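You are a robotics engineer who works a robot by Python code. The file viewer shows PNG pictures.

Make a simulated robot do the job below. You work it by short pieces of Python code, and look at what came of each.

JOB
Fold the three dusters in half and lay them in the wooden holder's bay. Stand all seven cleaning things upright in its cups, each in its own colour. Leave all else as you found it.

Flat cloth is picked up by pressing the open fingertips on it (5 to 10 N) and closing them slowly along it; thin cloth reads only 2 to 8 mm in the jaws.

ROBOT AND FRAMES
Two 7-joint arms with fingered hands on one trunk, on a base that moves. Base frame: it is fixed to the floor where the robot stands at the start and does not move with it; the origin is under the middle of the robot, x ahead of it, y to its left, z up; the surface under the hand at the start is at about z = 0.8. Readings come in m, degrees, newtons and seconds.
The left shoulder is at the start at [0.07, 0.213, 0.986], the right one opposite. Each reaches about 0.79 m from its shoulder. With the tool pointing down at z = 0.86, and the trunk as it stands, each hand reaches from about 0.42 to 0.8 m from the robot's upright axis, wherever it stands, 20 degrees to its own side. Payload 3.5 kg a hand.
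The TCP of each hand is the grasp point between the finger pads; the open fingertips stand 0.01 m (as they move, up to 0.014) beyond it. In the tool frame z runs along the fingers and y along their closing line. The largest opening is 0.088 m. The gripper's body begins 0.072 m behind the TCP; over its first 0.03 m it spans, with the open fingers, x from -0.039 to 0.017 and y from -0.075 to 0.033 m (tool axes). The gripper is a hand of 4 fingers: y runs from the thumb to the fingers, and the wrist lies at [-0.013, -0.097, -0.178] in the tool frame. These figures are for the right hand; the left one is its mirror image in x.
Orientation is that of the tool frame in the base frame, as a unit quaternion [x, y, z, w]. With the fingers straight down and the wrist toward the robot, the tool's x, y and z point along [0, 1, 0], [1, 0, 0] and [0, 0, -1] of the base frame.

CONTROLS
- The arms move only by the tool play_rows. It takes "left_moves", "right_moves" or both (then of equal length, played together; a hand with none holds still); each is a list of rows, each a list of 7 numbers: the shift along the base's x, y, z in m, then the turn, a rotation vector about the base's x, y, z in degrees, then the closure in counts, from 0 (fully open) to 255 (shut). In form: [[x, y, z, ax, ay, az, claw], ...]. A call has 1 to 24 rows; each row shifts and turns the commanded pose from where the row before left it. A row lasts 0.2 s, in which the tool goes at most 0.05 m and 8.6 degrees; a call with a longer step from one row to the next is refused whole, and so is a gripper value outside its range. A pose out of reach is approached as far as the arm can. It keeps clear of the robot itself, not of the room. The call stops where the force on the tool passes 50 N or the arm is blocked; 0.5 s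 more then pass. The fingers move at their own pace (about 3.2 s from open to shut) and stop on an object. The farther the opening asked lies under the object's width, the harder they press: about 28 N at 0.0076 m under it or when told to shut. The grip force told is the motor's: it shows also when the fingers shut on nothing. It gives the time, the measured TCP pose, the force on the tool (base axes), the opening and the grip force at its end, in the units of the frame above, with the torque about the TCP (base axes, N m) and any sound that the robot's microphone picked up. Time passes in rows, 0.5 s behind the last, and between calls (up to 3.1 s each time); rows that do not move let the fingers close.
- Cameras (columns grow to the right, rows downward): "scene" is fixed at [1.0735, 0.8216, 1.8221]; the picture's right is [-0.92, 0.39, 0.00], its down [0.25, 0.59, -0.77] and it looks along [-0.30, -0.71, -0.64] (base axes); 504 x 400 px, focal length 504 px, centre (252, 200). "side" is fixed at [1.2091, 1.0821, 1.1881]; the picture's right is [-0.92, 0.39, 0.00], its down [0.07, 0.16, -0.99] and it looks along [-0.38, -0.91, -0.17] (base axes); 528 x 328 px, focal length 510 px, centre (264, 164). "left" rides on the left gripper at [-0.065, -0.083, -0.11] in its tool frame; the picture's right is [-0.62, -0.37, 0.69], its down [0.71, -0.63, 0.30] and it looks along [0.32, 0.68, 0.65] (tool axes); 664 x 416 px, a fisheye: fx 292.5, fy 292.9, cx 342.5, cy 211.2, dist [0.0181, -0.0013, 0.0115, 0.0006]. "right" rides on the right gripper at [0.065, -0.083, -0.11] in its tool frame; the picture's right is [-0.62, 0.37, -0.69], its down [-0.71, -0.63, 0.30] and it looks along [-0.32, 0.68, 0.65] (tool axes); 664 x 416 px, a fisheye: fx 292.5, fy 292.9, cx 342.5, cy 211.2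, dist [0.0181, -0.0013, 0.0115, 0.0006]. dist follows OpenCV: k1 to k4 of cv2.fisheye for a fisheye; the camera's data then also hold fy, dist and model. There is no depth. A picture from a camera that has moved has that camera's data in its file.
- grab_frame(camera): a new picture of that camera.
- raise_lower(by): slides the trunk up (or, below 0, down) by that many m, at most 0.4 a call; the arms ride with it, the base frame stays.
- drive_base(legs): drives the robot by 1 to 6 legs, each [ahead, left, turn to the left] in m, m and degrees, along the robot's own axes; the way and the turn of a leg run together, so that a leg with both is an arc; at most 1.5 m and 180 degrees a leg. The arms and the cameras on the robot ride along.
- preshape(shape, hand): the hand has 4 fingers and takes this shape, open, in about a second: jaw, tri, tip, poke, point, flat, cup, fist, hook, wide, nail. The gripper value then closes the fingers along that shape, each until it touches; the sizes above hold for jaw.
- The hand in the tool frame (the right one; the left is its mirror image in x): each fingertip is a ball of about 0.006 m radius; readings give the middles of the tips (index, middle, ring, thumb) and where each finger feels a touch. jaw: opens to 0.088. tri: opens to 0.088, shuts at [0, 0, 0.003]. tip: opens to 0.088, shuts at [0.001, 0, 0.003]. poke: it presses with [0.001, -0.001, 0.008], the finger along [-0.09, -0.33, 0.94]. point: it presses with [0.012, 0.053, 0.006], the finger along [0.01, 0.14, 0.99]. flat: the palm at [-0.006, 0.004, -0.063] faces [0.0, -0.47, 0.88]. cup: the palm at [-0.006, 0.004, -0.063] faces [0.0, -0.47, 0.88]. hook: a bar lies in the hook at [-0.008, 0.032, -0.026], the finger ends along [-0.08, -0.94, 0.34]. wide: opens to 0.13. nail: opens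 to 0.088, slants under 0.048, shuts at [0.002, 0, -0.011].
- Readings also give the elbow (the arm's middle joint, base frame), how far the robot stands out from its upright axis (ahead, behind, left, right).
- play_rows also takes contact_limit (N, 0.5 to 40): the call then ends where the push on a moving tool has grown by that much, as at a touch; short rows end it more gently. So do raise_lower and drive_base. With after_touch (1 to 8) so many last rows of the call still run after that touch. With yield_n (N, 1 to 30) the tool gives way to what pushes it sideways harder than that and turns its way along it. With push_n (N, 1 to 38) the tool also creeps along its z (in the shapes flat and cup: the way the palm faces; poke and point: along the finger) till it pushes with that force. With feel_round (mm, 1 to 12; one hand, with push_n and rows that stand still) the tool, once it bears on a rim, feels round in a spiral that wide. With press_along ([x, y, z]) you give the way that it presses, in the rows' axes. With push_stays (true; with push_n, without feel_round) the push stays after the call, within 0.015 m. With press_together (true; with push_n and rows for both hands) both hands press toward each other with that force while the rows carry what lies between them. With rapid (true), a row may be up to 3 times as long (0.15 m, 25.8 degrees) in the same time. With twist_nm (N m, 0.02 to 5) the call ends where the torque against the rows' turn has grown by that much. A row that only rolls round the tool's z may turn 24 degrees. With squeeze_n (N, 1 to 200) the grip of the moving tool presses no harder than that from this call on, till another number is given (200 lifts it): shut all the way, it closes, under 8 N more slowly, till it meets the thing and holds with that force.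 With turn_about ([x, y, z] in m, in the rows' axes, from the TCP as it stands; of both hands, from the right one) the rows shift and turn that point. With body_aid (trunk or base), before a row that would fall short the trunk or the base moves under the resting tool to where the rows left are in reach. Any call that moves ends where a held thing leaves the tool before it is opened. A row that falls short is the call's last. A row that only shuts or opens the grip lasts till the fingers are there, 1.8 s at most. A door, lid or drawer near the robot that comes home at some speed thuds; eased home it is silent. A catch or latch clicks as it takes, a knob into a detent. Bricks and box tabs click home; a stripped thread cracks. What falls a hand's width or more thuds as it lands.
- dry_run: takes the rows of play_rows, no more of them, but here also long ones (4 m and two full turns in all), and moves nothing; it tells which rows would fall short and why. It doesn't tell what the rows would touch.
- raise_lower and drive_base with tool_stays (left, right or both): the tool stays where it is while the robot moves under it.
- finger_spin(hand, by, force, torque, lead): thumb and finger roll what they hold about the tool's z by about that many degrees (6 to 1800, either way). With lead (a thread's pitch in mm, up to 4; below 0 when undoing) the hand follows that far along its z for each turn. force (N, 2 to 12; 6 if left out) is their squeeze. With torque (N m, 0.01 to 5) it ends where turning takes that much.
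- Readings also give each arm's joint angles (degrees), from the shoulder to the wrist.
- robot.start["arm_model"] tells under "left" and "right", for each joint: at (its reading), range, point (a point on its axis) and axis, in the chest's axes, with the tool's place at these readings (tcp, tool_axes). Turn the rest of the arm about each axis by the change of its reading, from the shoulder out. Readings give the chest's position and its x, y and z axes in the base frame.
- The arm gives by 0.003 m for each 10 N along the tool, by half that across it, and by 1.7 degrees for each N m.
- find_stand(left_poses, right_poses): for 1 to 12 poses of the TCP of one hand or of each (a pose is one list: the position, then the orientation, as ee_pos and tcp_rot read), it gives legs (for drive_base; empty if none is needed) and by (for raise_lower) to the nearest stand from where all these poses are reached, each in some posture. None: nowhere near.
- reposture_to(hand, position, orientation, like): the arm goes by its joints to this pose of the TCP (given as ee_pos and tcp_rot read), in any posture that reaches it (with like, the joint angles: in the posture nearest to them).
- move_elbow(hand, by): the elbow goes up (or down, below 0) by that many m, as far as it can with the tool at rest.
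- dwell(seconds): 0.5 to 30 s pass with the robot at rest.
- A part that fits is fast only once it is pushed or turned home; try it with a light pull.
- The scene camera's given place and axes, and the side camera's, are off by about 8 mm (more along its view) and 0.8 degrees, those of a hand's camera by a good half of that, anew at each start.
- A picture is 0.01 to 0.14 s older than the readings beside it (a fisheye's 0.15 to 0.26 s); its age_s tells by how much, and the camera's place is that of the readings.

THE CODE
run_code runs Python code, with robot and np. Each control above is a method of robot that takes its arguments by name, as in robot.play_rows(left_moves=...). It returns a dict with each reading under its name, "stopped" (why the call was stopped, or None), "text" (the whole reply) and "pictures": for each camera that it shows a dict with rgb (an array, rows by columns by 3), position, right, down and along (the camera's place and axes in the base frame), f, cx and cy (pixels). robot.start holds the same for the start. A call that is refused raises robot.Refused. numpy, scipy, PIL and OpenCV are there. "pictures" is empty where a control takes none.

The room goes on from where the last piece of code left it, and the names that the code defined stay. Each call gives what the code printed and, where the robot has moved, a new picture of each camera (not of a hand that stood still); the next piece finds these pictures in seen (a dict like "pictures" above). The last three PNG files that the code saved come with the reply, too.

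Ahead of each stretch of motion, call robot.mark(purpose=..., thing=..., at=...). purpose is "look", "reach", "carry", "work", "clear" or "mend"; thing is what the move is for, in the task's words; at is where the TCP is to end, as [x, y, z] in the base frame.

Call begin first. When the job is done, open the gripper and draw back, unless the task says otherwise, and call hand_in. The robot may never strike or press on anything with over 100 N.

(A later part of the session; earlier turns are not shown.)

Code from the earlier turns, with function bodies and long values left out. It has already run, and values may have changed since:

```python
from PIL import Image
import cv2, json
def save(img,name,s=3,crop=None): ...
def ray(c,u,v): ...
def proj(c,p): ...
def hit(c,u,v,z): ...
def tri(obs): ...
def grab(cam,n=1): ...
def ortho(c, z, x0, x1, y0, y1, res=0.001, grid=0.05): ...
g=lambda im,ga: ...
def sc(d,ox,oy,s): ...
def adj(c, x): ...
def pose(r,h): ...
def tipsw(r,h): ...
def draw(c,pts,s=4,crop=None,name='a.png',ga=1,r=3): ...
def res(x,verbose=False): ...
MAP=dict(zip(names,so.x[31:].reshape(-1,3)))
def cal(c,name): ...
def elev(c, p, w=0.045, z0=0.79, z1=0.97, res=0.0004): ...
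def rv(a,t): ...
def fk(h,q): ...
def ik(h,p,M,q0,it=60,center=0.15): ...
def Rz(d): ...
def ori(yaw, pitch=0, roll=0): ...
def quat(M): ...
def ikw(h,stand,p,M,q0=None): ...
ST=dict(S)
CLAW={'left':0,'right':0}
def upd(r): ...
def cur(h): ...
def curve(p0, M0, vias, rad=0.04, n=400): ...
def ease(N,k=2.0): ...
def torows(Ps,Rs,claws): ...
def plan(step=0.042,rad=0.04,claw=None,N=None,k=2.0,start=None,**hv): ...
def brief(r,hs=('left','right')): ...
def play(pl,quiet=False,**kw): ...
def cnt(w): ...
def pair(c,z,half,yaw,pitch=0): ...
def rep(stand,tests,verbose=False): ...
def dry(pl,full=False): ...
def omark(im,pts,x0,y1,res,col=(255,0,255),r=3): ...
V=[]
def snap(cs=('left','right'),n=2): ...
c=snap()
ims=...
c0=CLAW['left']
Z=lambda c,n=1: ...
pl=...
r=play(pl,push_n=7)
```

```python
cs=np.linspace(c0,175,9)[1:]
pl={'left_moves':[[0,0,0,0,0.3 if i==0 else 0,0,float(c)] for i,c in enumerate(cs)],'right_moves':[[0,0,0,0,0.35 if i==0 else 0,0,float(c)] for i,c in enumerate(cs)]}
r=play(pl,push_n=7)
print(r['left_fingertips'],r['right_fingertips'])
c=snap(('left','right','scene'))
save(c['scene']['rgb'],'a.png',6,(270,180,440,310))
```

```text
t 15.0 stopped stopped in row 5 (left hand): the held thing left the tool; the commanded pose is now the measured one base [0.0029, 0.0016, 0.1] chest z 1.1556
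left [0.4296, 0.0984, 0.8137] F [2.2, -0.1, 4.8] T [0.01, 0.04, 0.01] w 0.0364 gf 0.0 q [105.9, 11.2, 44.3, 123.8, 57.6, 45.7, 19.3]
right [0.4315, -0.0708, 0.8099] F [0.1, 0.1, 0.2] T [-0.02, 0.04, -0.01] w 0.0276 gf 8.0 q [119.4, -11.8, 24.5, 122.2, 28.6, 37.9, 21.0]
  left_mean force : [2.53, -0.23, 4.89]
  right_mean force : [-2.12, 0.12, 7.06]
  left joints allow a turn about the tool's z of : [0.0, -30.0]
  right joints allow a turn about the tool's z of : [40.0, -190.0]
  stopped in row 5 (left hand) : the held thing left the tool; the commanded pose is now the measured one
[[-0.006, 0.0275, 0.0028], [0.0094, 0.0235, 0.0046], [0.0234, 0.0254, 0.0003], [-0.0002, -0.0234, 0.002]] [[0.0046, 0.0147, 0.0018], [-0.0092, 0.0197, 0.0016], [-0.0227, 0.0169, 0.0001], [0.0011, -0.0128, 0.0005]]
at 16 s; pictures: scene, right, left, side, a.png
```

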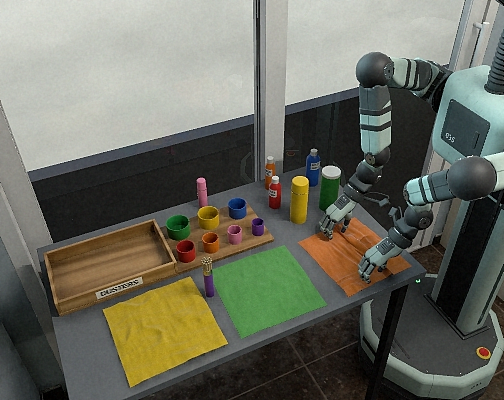

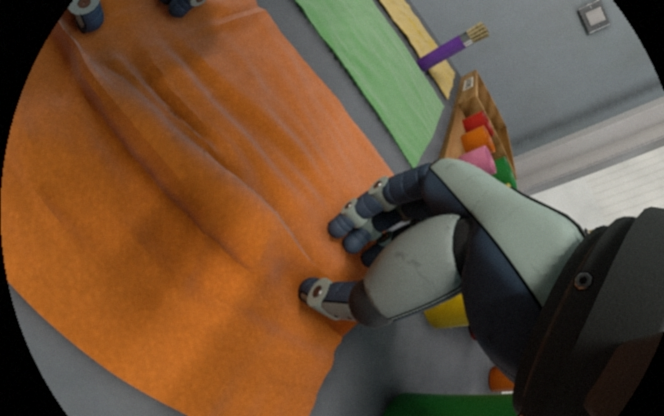

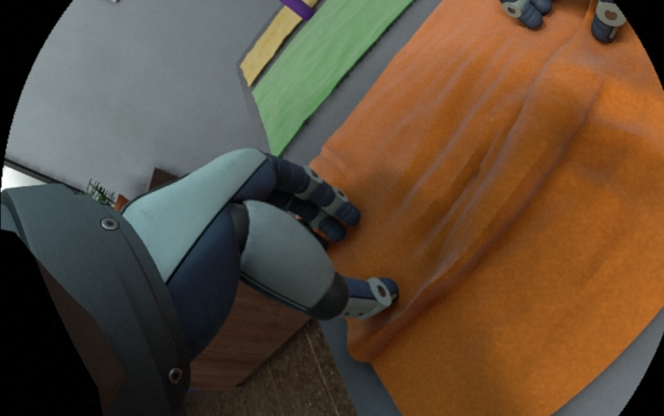

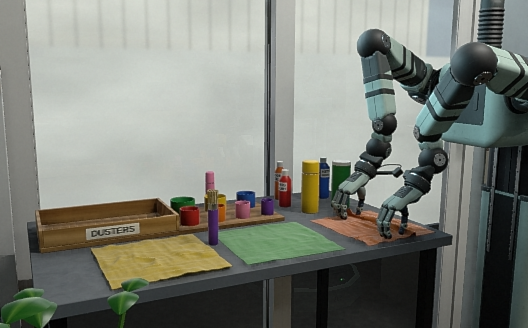

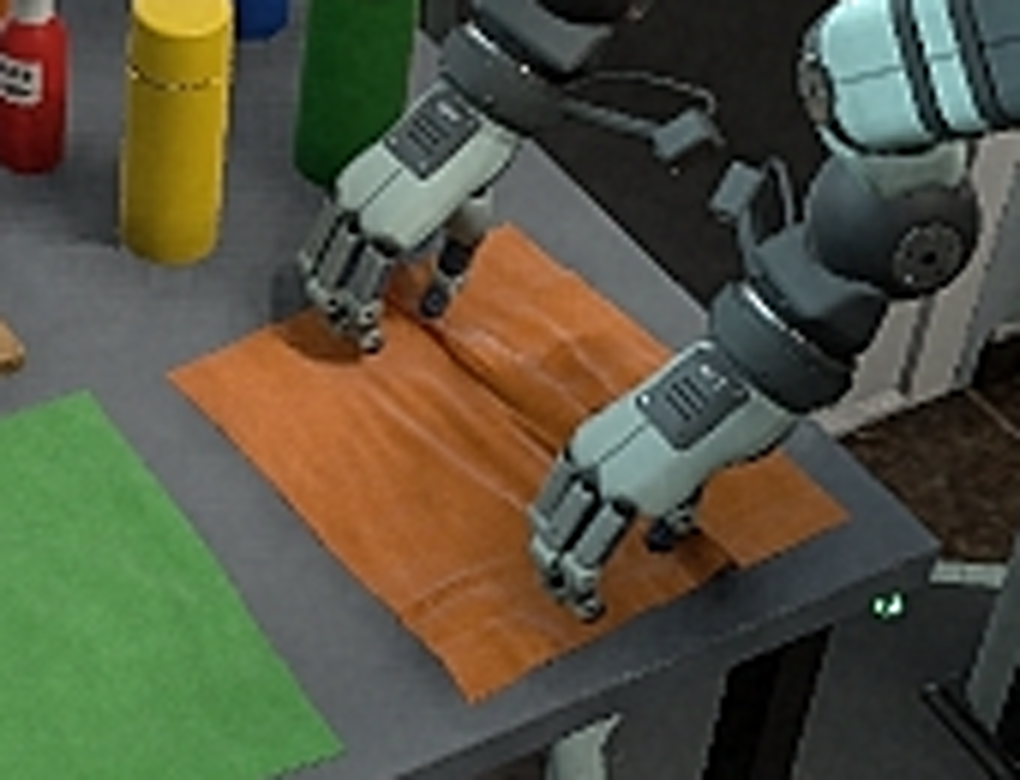

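```python
ims=[omark(ortho(c[h],0.8034+dz,0.27,0.62,-0.16,0.2,res=0.0005,grid=0.05),[MAP[k] for k in ('oFm','oFp','oNm','oNp')]+list(tipsw(ST,h)),0.27,0.2,0.0005) for h,dz in (('left',0.0046),('right',0.0017),('scene',0))]
Image.fromarray(np.hstack(ims)).save('a.png')
def enh(im):
    lab=cv2.cvtColor(im,cv2.COLOR_RGB2LAB);lab[...,0]=cv2.createCLAHE(3,(4,4)).apply(lab[...,0]);return cv2.cvtColor(lab,cv2.COLOR_LAB2RGB)
save(enh(c['left']['rgb']),'b.png',4,(270,100,600,416))
save(enh(c['right']['rgb']),'c.png',4,(100,100,430,416))
```

```text
Traceback (most recent call last):
  File "code20", line 2, in <module>
    ims=[omark(ortho(c[h],0.8034+dz,0.27,0.62,-0.16,0.2,res=0.0005,grid=0.05),[MAP[k] for k in ('oFm','oFp','oNm','oNp')]+list(tipsw(ST,h)),0.27,0.2,0.0005) for h,dz in (('left',0.0046),('right',0.0017),('scene',0))]
                                                                                                                               ~~~~~^^^^^^
  File "code6", line 28, in tipsw
    p,M=pose(r,h);return p+np.array(r[h+'_fingertips'])@M.T
        ~~~~^^^^^
  File "code6", line 26, in pose
    def pose(r,h): return np.array(r[h+'_ee_pos']),Rot.from_quat(r[h+'_tcp_rot']).as_matrix()
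                                   ~^^^^^^^^^^^^^
KeyError: 'scene_ee_pos'
at 16 s; pictures: none, as the robot has not moved
```

```python
tp=list(tipsw(ST,'left'))+list(tipsw(ST,'right'))
ims=[omark(ortho(c[h],0.8034+dz,0.27,0.62,-0.16,0.2,res=0.0006,grid=0.05),[MAP[k] for k in ('oFm','oFp','oNm','oNp')]+tp,0.27,0.2,0.0006) for h,dz in (('left',0.0046),('right',0.0017),('scene',0))]
Image.fromarray(np.hstack(ims)).save('a.png')
def enh(im):
    lab=cv2.cvtColor(im,cv2.COLOR_RGB2LAB);lab[...,0]=cv2.createCLAHE(3,(4,4)).apply(lab[...,0]);return cv2.cvtColor(lab,cv2.COLOR_LAB2RGB)
save(enh(c['left']['rgb']),'b.png',3.5,(270,100,600,416))
save(enh(c['right']['rgb']),'c.png',3.5,(100,100,430,416))
print(r['text'])
```

```text
time_s: 15.0
left_ee_pos: [0.4296, 0.0984, 0.8137]
left_tcp_rot: [0.703, 0.711, 0.009, 0.014]
left_ft_force: [2.2, -0.1, 4.8]
left_mean force: [2.53, -0.23, 4.89]
left_wrist_torque: [0.01, 0.04, 0.01]
left_gripper_width: 0.0364
left_gripper_force: 0.0
left_shape: jaw
left_fingertips: [[-0.006, 0.0275, 0.0028], [0.0094, 0.0235, 0.0046], [0.0234, 0.0254, 0.0003], [-0.0002, -0.0234, 0.002]]
left_joint angles: [105.9, 11.2, 44.3, 123.8, 57.6, 45.7, 19.3]
left_elbow: [0.358, 0.2499, 1.217]
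right_ee_pos: [0.4315, -0.0708, 0.8099]
right_tcp_rot: [0.666, 0.746, 0.0, 0.005]
right_ft_force: [0.1, 0.1, 0.2]
right_mean force: [-2.12, 0.12, 7.06]
right_wrist_torque: [-0.02, 0.04, -0.01]
right_gripper_width: 0.0276
right_gripper_force: 8.0
right_shape: jaw
right_fingertips: [[0.0046, 0.0147, 0.0018], [-0.0092, 0.0197, 0.0016], [-0.0227, 0.0169, 0.0001], [0.0011, -0.0128, 0.0005]]
right_joint angles: [119.4, -11.8, 24.5, 122.2, 28.6, 37.9, 21.0]
right_elbow: [0.3321, -0.141, 1.2731]
left joints allow a turn about the tool's z of: [0.0, -30.0]
right joints allow a turn about the tool's z of: [40.0, -190.0]
trunk travel left (down, up): [-0.719, 0.121]
robot x, y, heading: [0.0029, 0.0016, 0.1]
stands out: [0.49, 0.26, 0.32, 0.28]
chest position: [0.0043, 0.0003, 1.1556]
chest axes: [[1.0, 0.0, -0.0036], [0.0, 1.0, -0.0003], [0.0036, 0.0003, 1.0]]
stopped in row 5 (left hand): the held thing left the tool; the commanded pose is now the measured one
at 16 s; pictures: a.png, b.png, c.png
```

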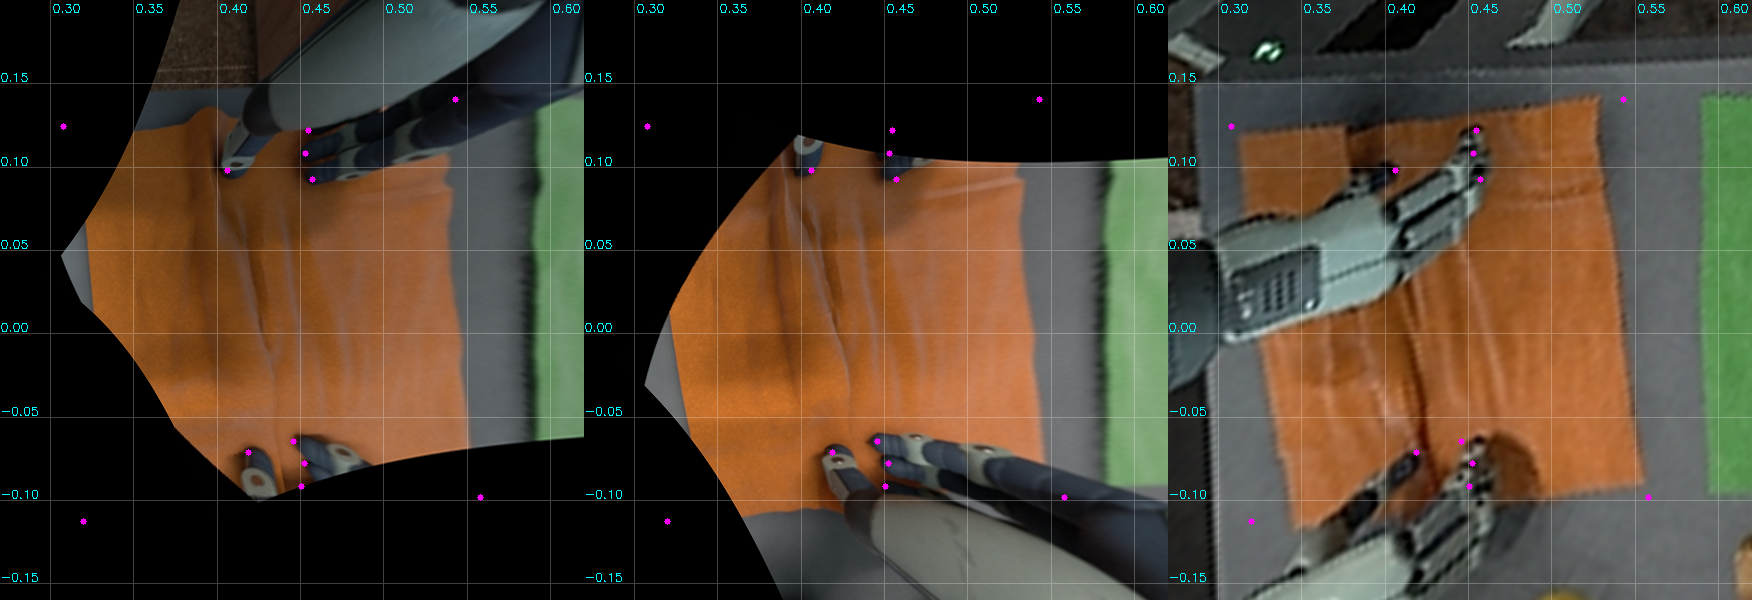

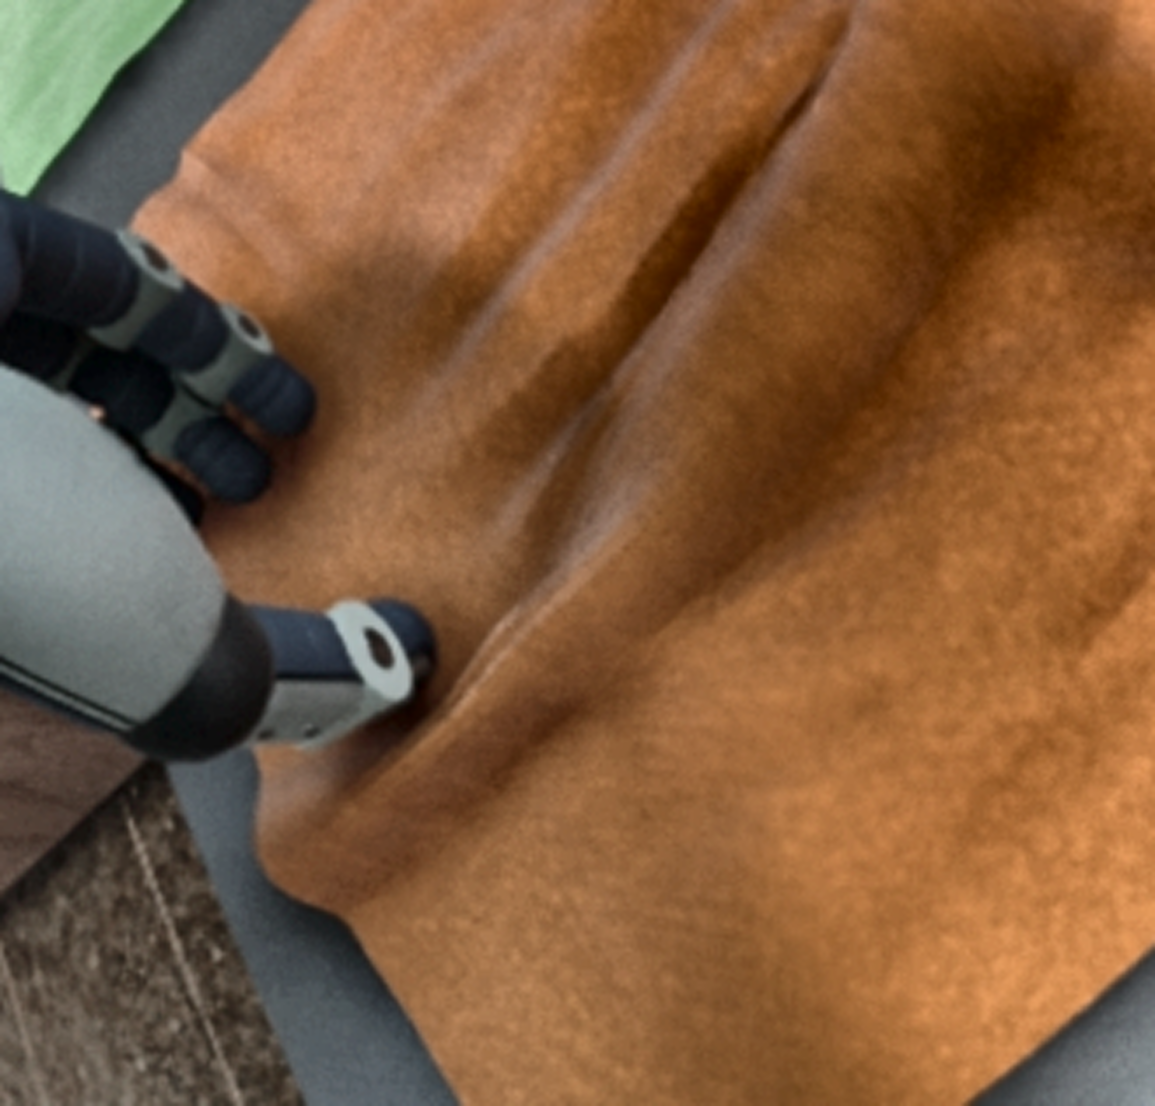

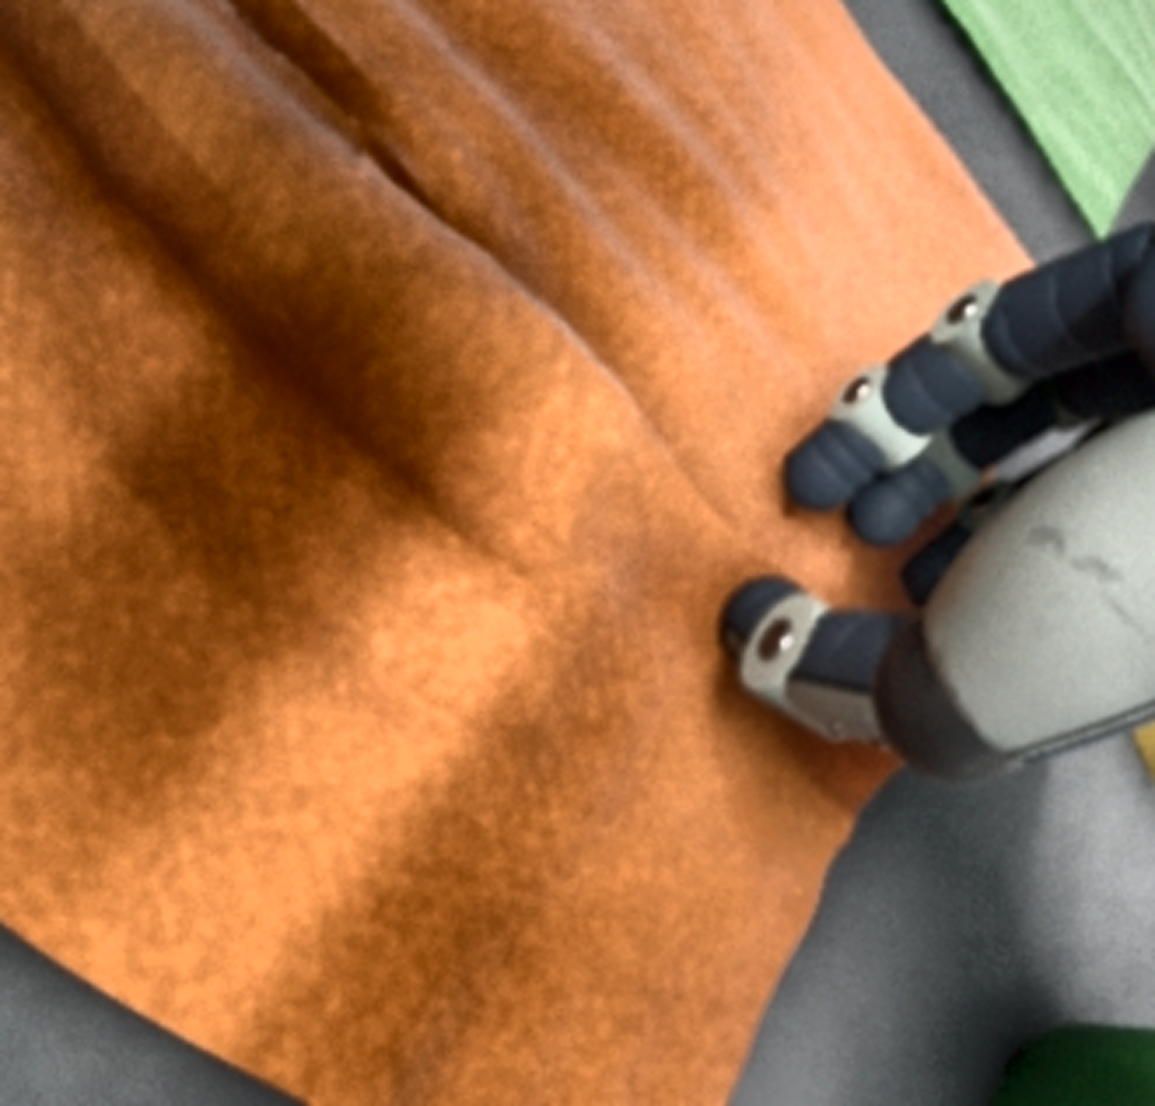

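```python
robot.mark(purpose='mend',thing='spread the orange duster flat again',at=[0.43,0.014,0.812])
cl,cr=cnt(0.0364),cnt(0.030)
a=np.linspace(cl,cnt(0.066),9)[1:];b=np.linspace(cr,cnt(0.064),9)[1:]
pl={'left_moves':[[0,0,0,0,1.2,0,cl]]*2+Z(cl,2)+[[0,0,0,0,0,0,float(x)] for x in a],
    'right_moves':[[0,0,-0.0005,0,-1.0,0,cr]]*2+Z(cr,2)+[[0,0,0,0,0,0,float(x)] for x in b]}
r=play(pl,push_n=5)
print(r['left_fingertips'],r['right_fingertips'])
def three(x0,x1,y0,y1,z=0.8034,dz=(0.0046,0.0017),res=0.0006,extra=[],name='a.png',cs=('left','right','scene')):
    global c
    c=snap(cs)
    tp=list(tipsw(ST,'left'))+list(tipsw(ST,'right'));d=dict(left=dz[0],right=dz[1],scene=0,side=0)
    Image.fromarray(np.hstack([omark(ortho(c[h],z+d[h],x0,x1,y0,y1,res=res,grid=0.05),list(extra)+tp,x0,y1,res) for h in cs])).save(name)
OC=[MAP[k] for k in ('oFm','oFp','oNm','oNp')]
three(0.27,0.62,-0.16,0.2,extra=OC)
```

```text
t 16.9 stopped stopped in row 4 (left hand): the held thing left the tool; the commanded pose is now the measured one base [0.0028, 0.0016, 0.1] chest z 1.1556
left [0.4292, 0.0981, 0.8134] F [-2.8, 0.0, 4.2] T [0.04, -0.11, 0.03] w 0.0338 gf 0.1 q [106.5, 12.2, 44.6, 122.9, 55.8, 42.6, 16.5]
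right [0.4311, -0.0701, 0.8102] F [0.1, 0.0, 0.4] T [-0.02, 0.04, 0.0] w 0.0168 gf 22.1 q [118.9, -12.7, 24.6, 122.6, 30.2, 39.7, 22.8]
  left_mean force : [1.37, -0.15, 2.02]
  right_mean force : [-2.04, 0.07, 8.1]
  left joints allow a turn about the tool's z of : [200.0, -30.0]
  right joints allow a turn about the tool's z of : [40.0, -180.0]
  stopped in row 4 (left hand) : the held thing left the tool; the commanded pose is now the measured one
[[-0.0054, 0.0224, 0.0028], [0.0081, 0.022, 0.0025], [0.0232, 0.0252, 0.0004], [0.0006, -0.024, 0.0031]] [[0.0046, 0.007, -0.0005], [-0.0086, 0.0091, -0.0005], [-0.0227, 0.0117, 0.0004], [0.001, 0.0003, -0.004]]
at 18 s; pictures: scene, right, left, side, a.png
```

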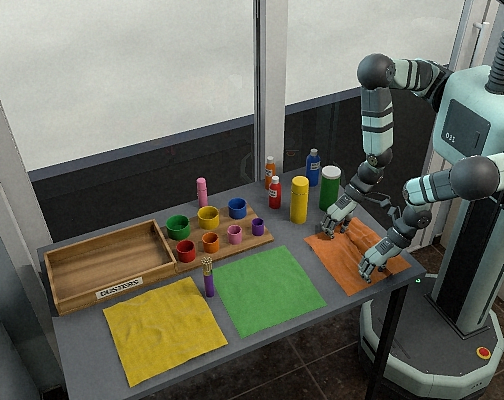

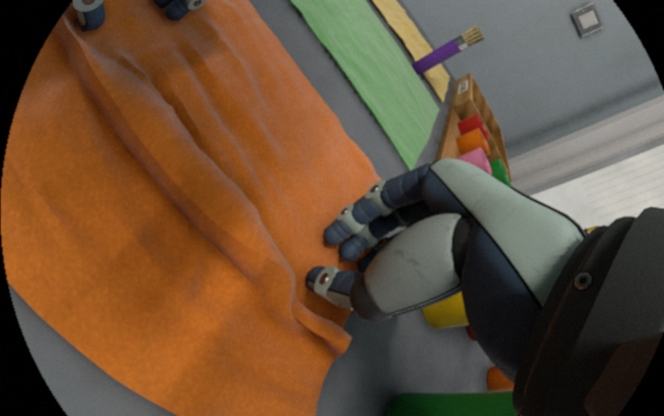

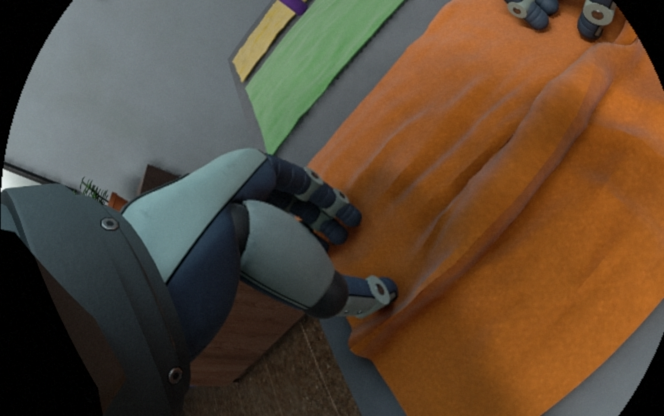

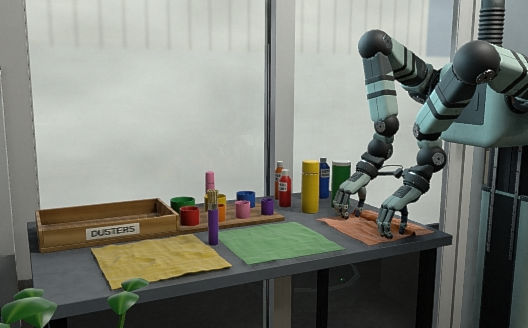

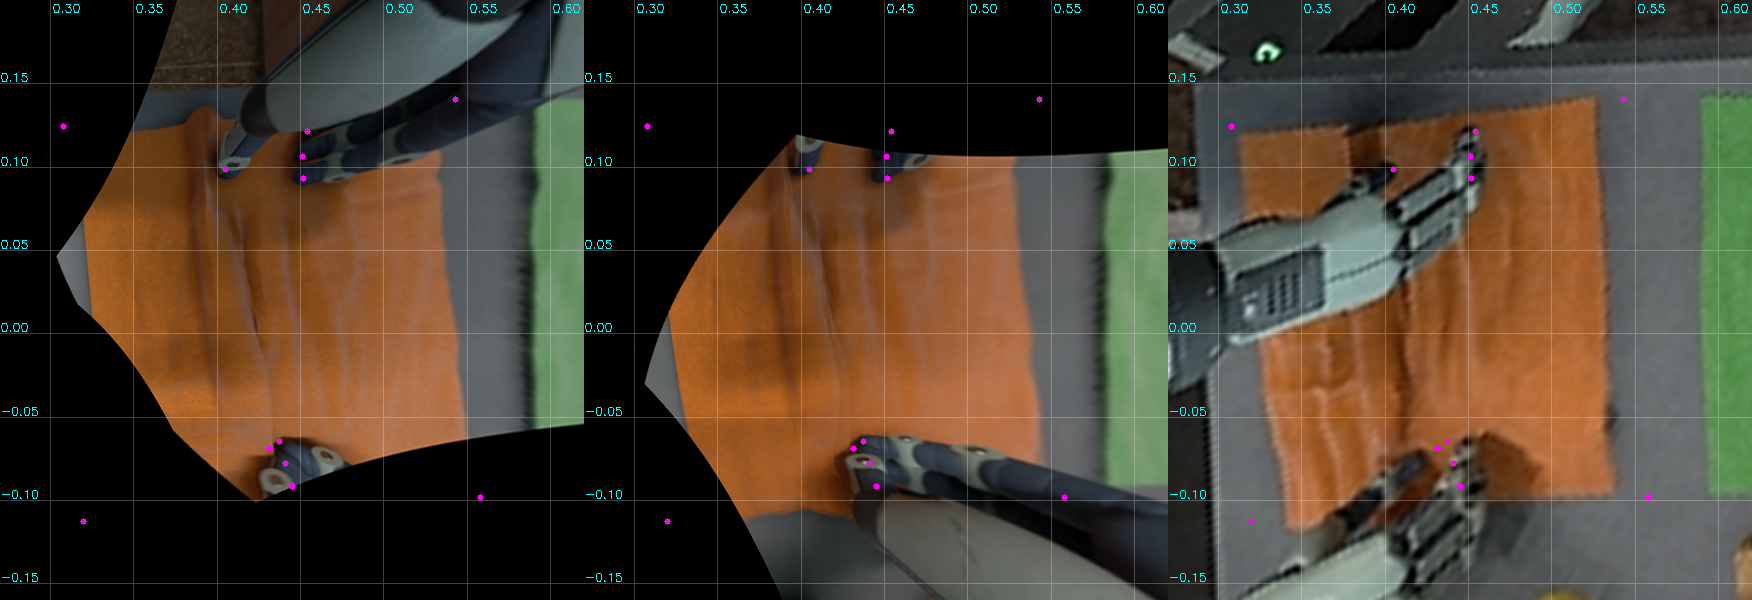

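```python
r=robot.grab_frame(camera='right');print([k for k in r.keys()][:12]);
print(r.get('text',''))
three(0.27,0.62,-0.16,0.2,extra=OC)
save(enh(c['left']['rgb']),'b.png',2.2)
save(enh(c['right']['rgb']),'c.png',2.2)
```

```text
['stopped', 'text', 'taken', 'pictures']
taken
at 18 s; pictures: a.png, b.png, c.png
```

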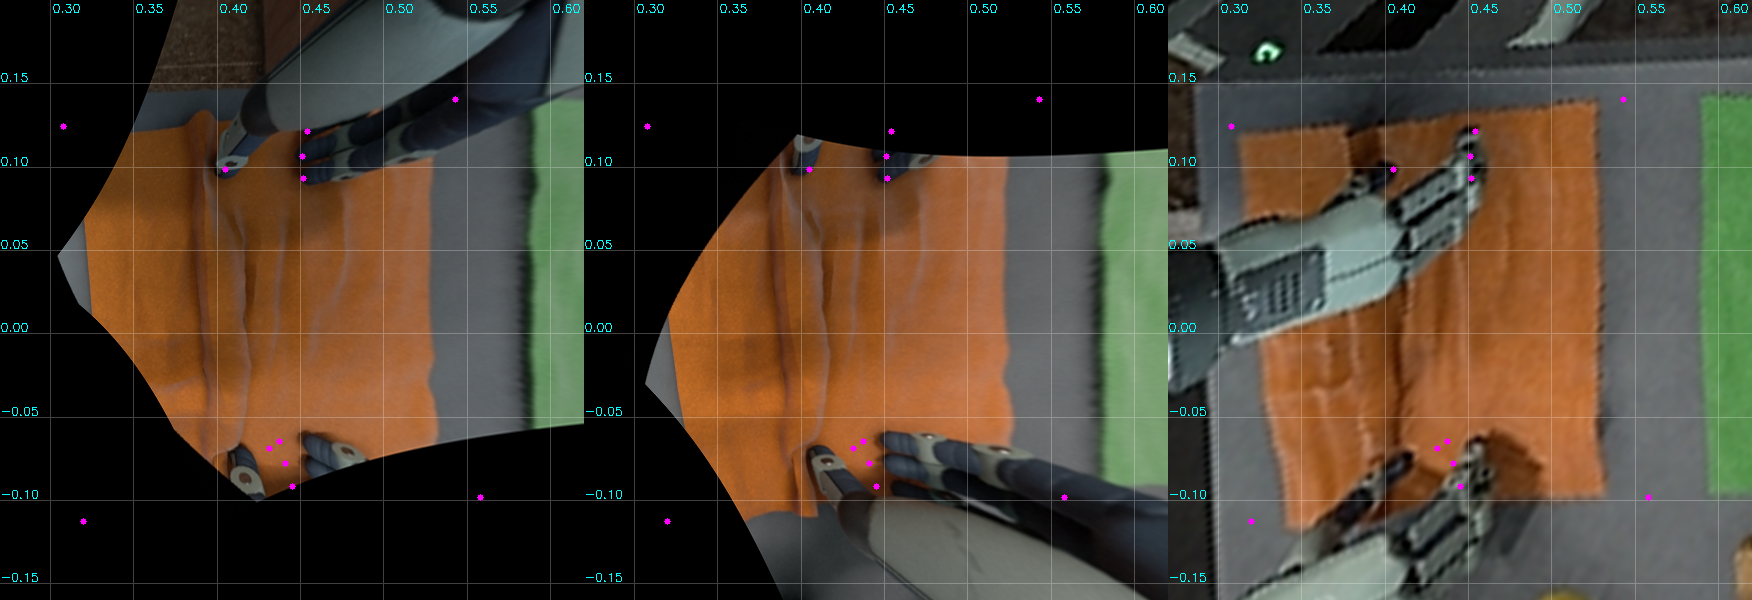

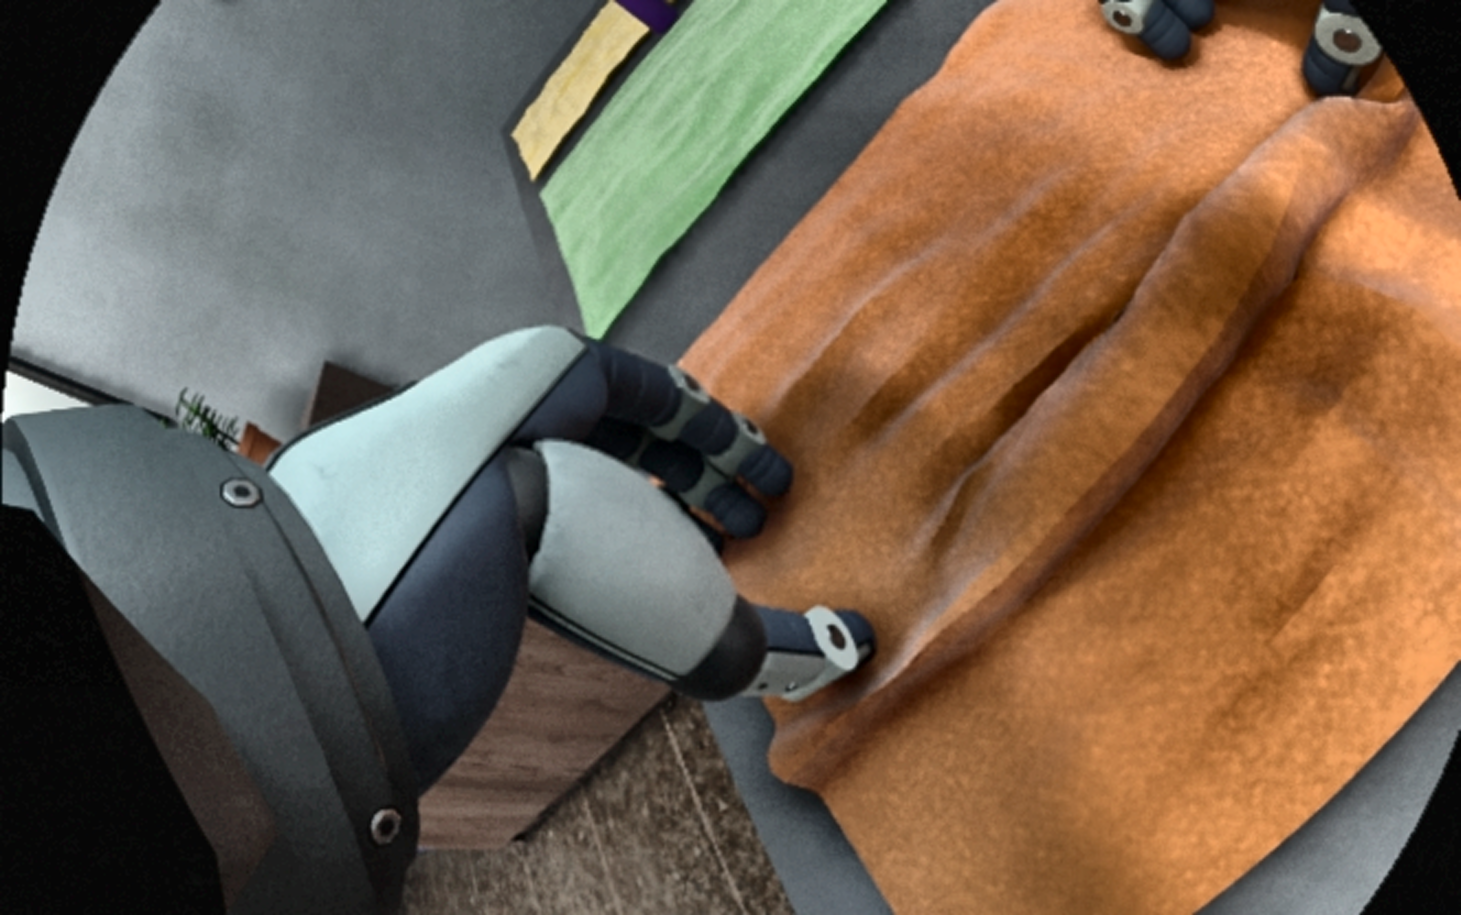

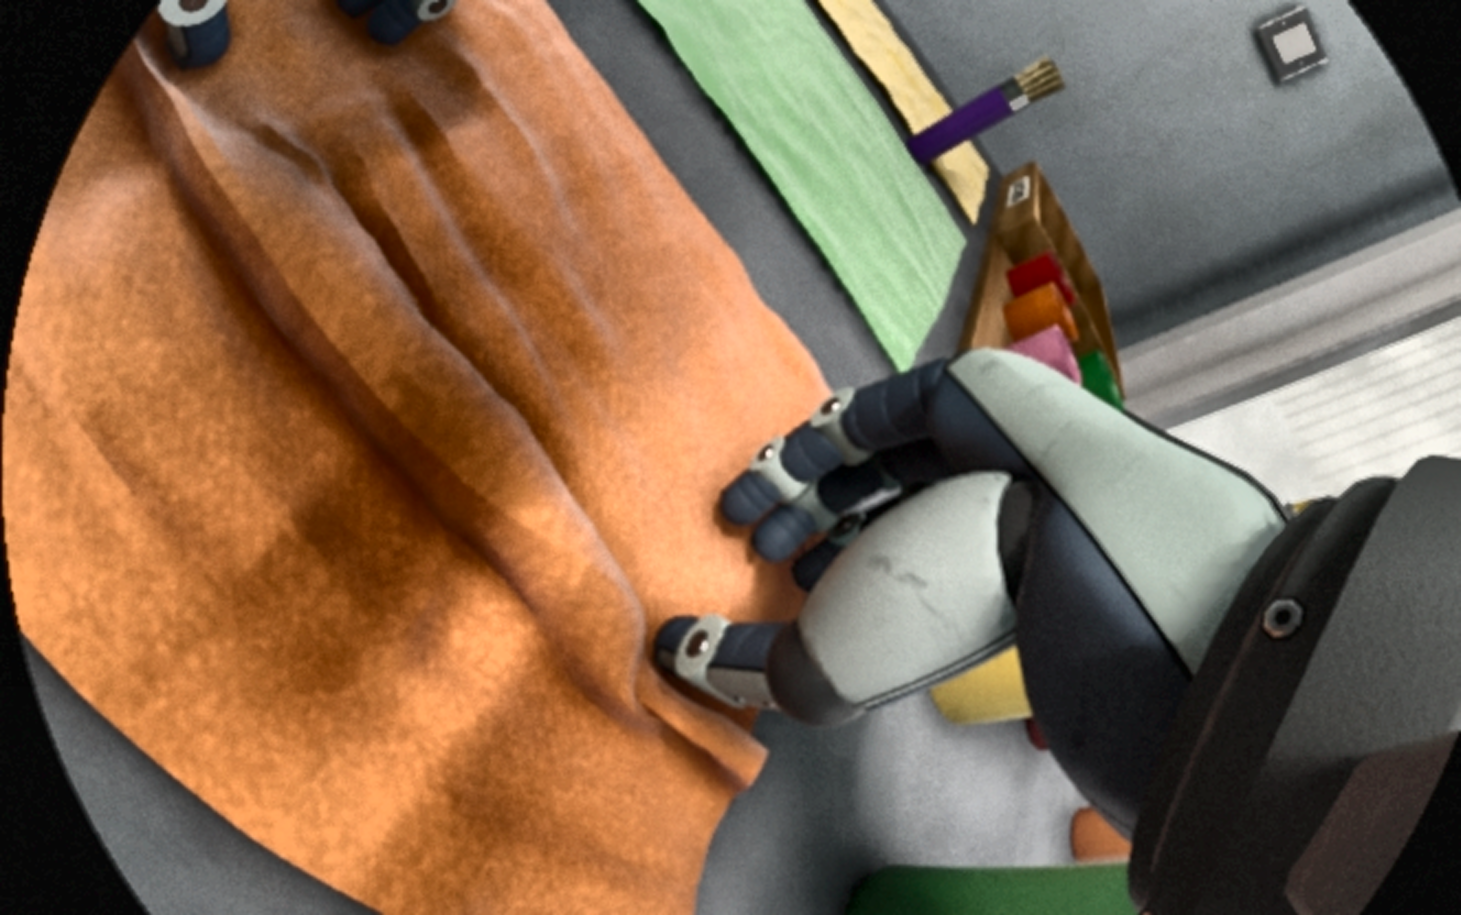

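```python
robot.mark(purpose='mend',thing='spread the orange duster flat again',at=[0.45,0.014,0.812])
n=10
wl=np.linspace(0.0364,0.076,n+1)[1:];wr=np.linspace(0.030,0.076,n+1)[1:]
pl={'left_moves':[[0.013/n,0,0,0,0.75 if i<2 else 0,0,float(cnt(wl[i]))] for i in range(n)],
    'right_moves':[[0.025/n,0,0,0,2.7 if i<2 else 0,0,float(cnt(wr[i]))] for i in range(n)]}
r=play(pl,push_n=4)
print(r['left_fingertips'],r['right_fingertips'])
```

```text
t 20.2 stopped None base [0.0029, 0.0016, 0.1] chest z 1.1558
left [0.442, 0.0979, 0.8148] F [0.6, -0.3, 2.5] T [0.01, -0.12, 0.0] w 0.0836 gf 13.5 q [107.0, 13.7, 44.8, 119.9, 52.5, 39.0, 11.1]
right [0.4545, -0.07, 0.812] F [-4.5, -0.3, 6.6] T [-0.03, -0.31, -0.04] w 0.078 gf 0.0 q [119.9, -8.6, 23.0, 116.2, 22.8, 29.1, 12.9]
  left joints allow a turn about the tool's z of : [200.0, -40.0]
  right joints allow a turn about the tool's z of : [40.0, -220.0]
[[-0.0045, 0.0427, 0.0044], [0.0095, 0.0513, 0.0035], [0.0233, 0.0421, 0.0004], [-0.0012, -0.0464, 0.0018]] [[0.0052, 0.044, 0.0037], [-0.0085, 0.05, 0.0029], [-0.0243, 0.0441, 0.0009], [-0.0002, -0.0455, 0.0016]]
at 20 s; pictures: scene, right, left, side
```

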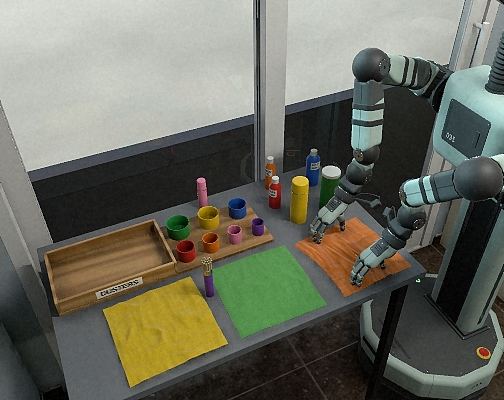

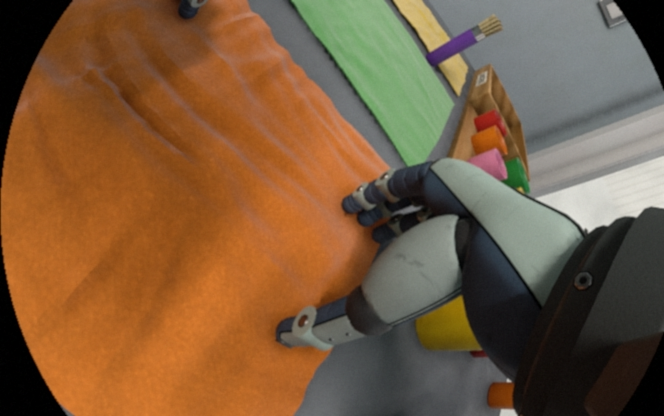

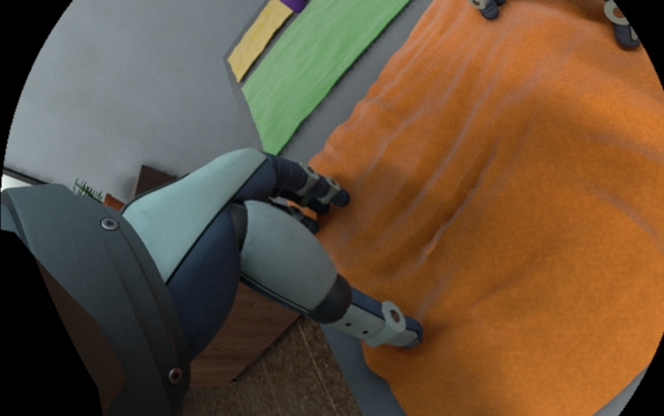

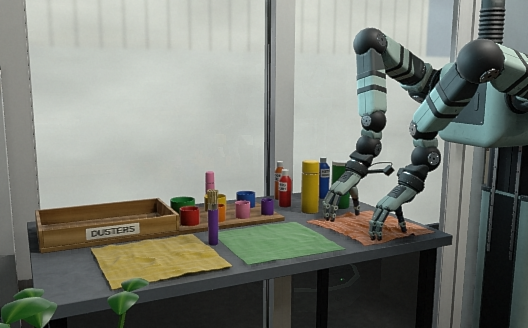

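```python
three(0.27,0.62,-0.16,0.2,extra=OC)
```

```text
at 21 s; pictures: a.png
```

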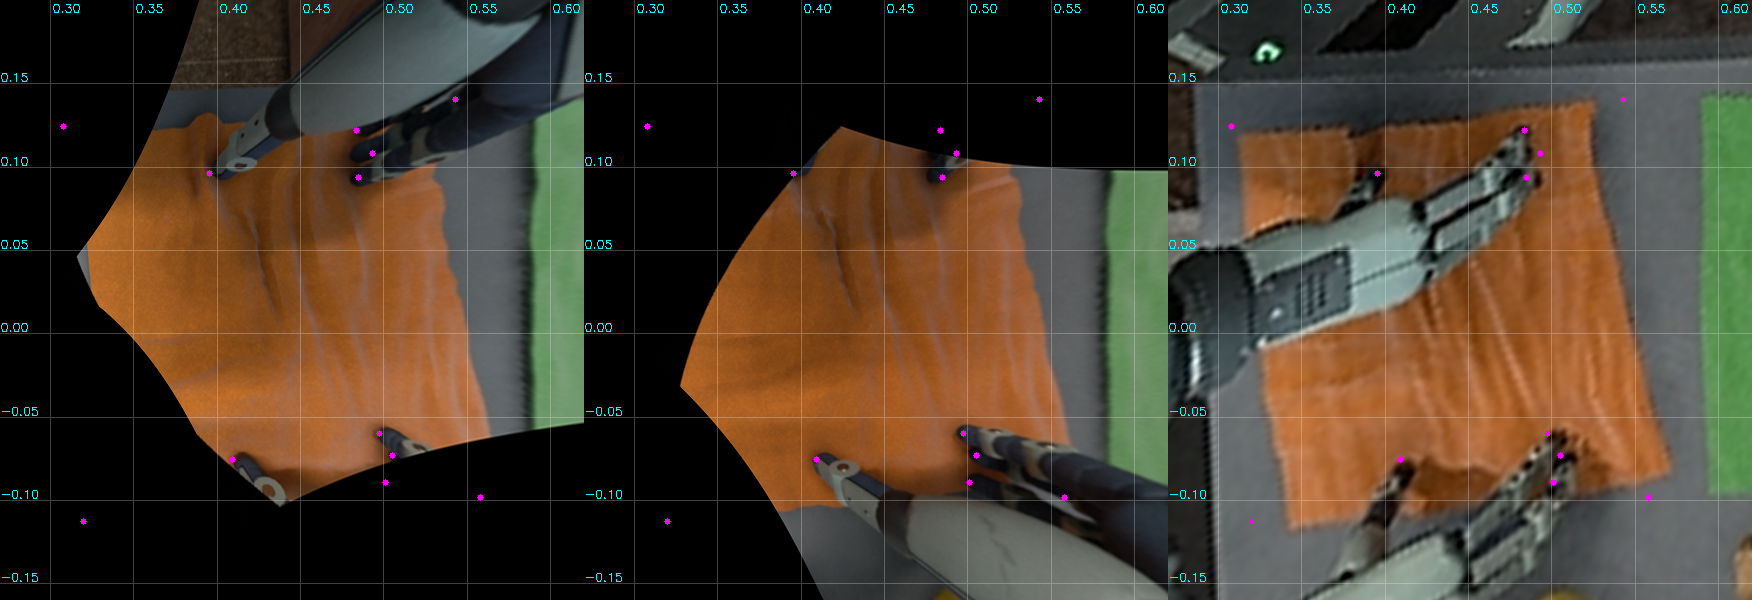

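```python
robot.mark(purpose='mend',thing='grip the orange duster anew on its middle line',at=[0.435,0.014,0.812])
pL,pR=cur('left')[0],cur('right')[0]
pl=plan(left=[([pL[0]-0.004,pL[1],0.833],None),([0.4235,0.097,0.833],ori(6,1.3)),([0.4235,0.097,0.815],None)],
        right=[([pR[0]-0.002,pR[1],0.824],None),([0.447,-0.068,0.824],ori(11,0.9)),([0.447,-0.068,0.812],None)],claw=0,rad=0.01,N=7)
play(pl,quiet=True)
r=play({'left_moves':Z(0,8),'right_moves':Z(0,8)},push_n=9)
print(r['left_fingertips'],r['right_fingertips'])
def pitchof(h):
    M=cur(h)[1];return np.degrees(np.arcsin(M[2,1])),np.degrees(np.arcsin(M[2,0]))
print(pitchof('left'),pitchof('right'))
```

```text
t 25.2 stopped None base [0.0029, 0.0016, 0.1] chest z 1.1559
left [0.4243, 0.0974, 0.8121] F [-2.0, 0.3, 8.4] T [0.16, -0.34, 0.09] w 0.0786 gf 0.1 q [105.6, 5.9, 44.2, 122.6, 63.8, 42.7, 31.5]
right [0.4481, -0.0684, 0.8087] F [-1.4, -0.3, 8.2] T [-0.01, -0.27, 0.02] w 0.0796 gf 0.1 q [118.6, -9.0, 21.7, 118.8, 20.6, 37.2, 9.3]
  left_mean force : [-1.49, 0.16, 7.67]
  right_mean force : [-1.01, -0.19, 7.55]
  left joints allow a turn about the tool's z of : [10.0, -40.0]
  right joints allow a turn about the tool's z of : [30.0, -200.0]
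[[-0.0051, 0.046, 0.0027], [0.0089, 0.0501, 0.0027], [0.0228, 0.0496, -0.0009], [0.0003, -0.0505, 0.001]] [[0.0054, 0.0491, 0.0022], [-0.0085, 0.05, 0.0029], [-0.0238, 0.0514, 0.0012], [0.0001, -0.0515, 0.001]]
(np.float64(1.7971458461314238), np.float64(0.23291730362385116)) (np.float64(0.9678425988946585), np.float64(-0.09210567933669224))
at 25 s; pictures: scene, right, left, side
```

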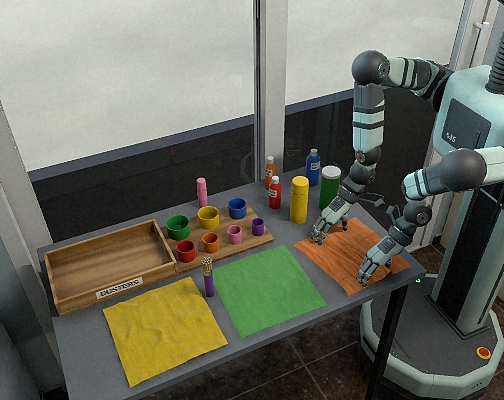

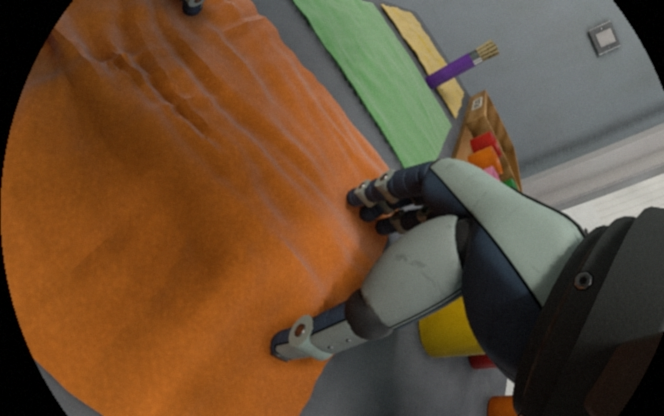

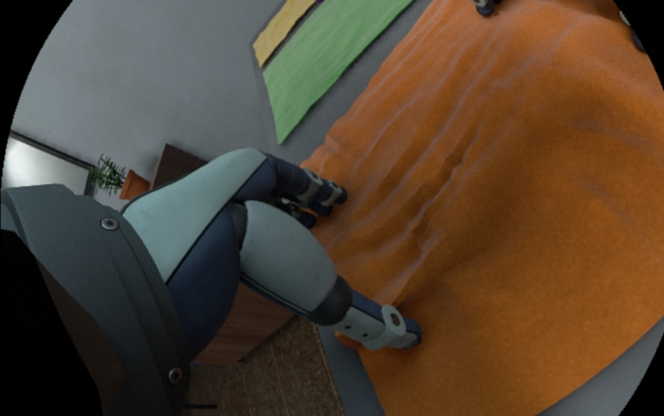

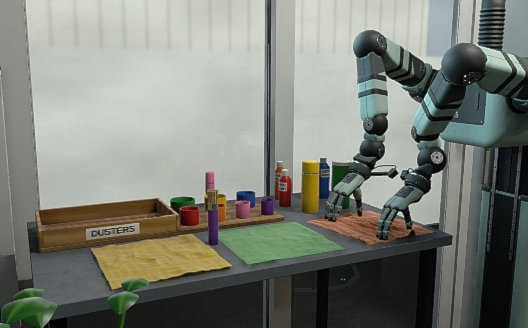

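```python
three(0.27,0.62,-0.16,0.2,extra=OC)
```

```text
at 28 s; pictures: a.png
```

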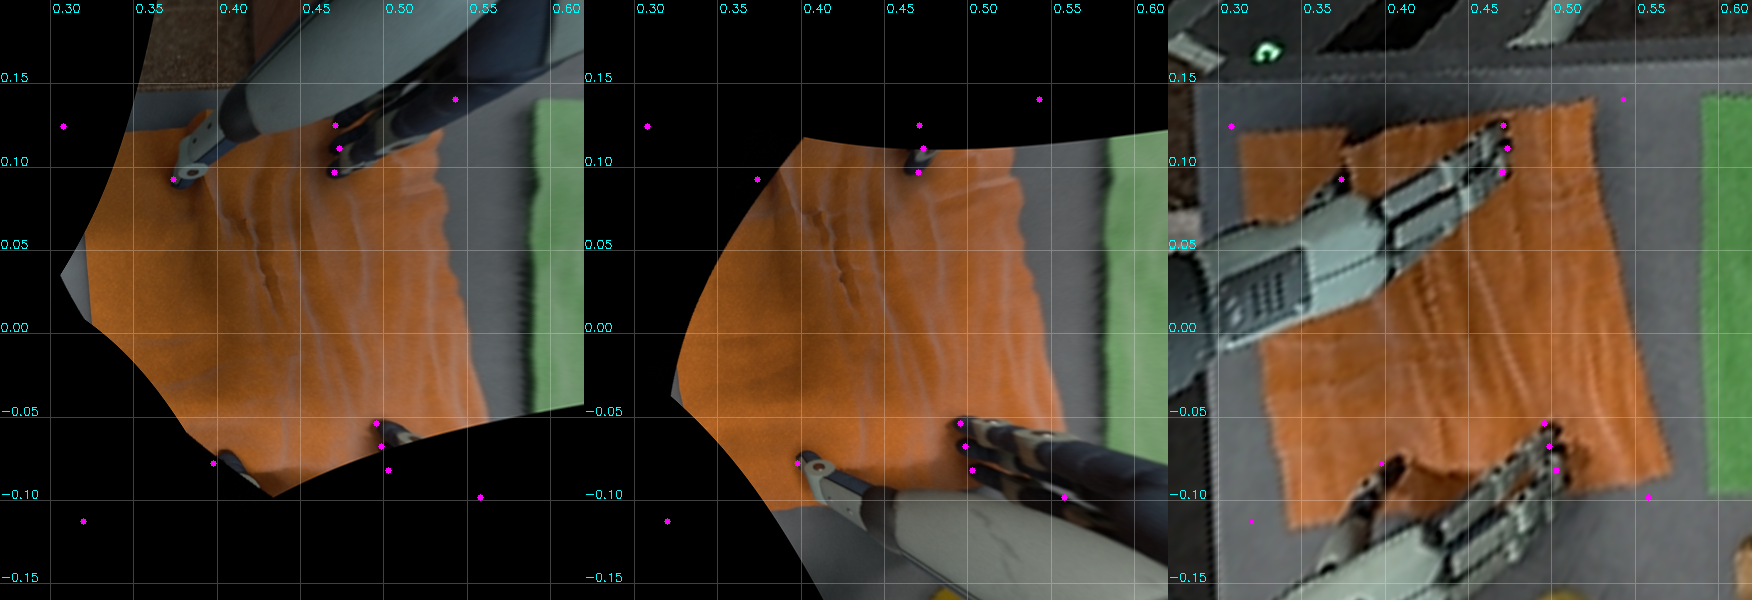

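```python
robot.mark(purpose='work',thing='pinch the orange duster along its middle',at=[0.435,0.014,0.812])
cs=np.linspace(0,130,11)[1:]
pl={'left_moves':[[0,0,0,0,-0.8,0,0]]+Z(0,2)+[[0,0,0,0,0,0,float(x)] for x in cs],'right_moves':[[0,0,0,0,-0.7,0,0]]+Z(0,2)+[[0,0,0,0,0,0,float(x)] for x in cs]}
r=play(pl,push_n=9)
print(r['left_fingertips'],r['right_fingertips'])
three(0.27,0.62,-0.16,0.2,extra=OC)
```

```text
t 39.5 stopped None base [0.0029, 0.0016, 0.1] chest z 1.1557
left [0.4259, 0.0979, 0.8117] F [3.0, -0.3, 5.6] T [0.05, -0.17, -0.05] w 0.0256 gf 6.1 q [105.8, 5.6, 43.9, 122.9, 63.9, 43.2, 32.2]
right [0.4498, -0.068, 0.8106] F [0.6, 0.7, 8.5] T [-0.05, 0.28, -0.03] w 0.0432 gf 0.1 q [119.1, -8.8, 21.8, 119.1, 20.3, 37.1, 9.1]
  left_mean force : [1.12, -0.13, 8.79]
  right_mean force : [0.67, 0.74, 8.77]
  left joints allow a turn about the tool's z of : [10.0, -40.0]
  right joints allow a turn about the tool's z of : [20.0, -200.0]
[[-0.0049, 0.0114, 0.0014], [0.0094, 0.022, 0.0026], [0.0228, 0.02, 0.001], [-0.0025, -0.003, -0.0027]] [[0.005, 0.0267, 0.0034], [-0.0098, 0.0276, 0.0023], [-0.0229, 0.0284, 0.0008], [0.0005, -0.0275, 0.0021]]
at 40 s; pictures: scene, right, left, side, a.png
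```

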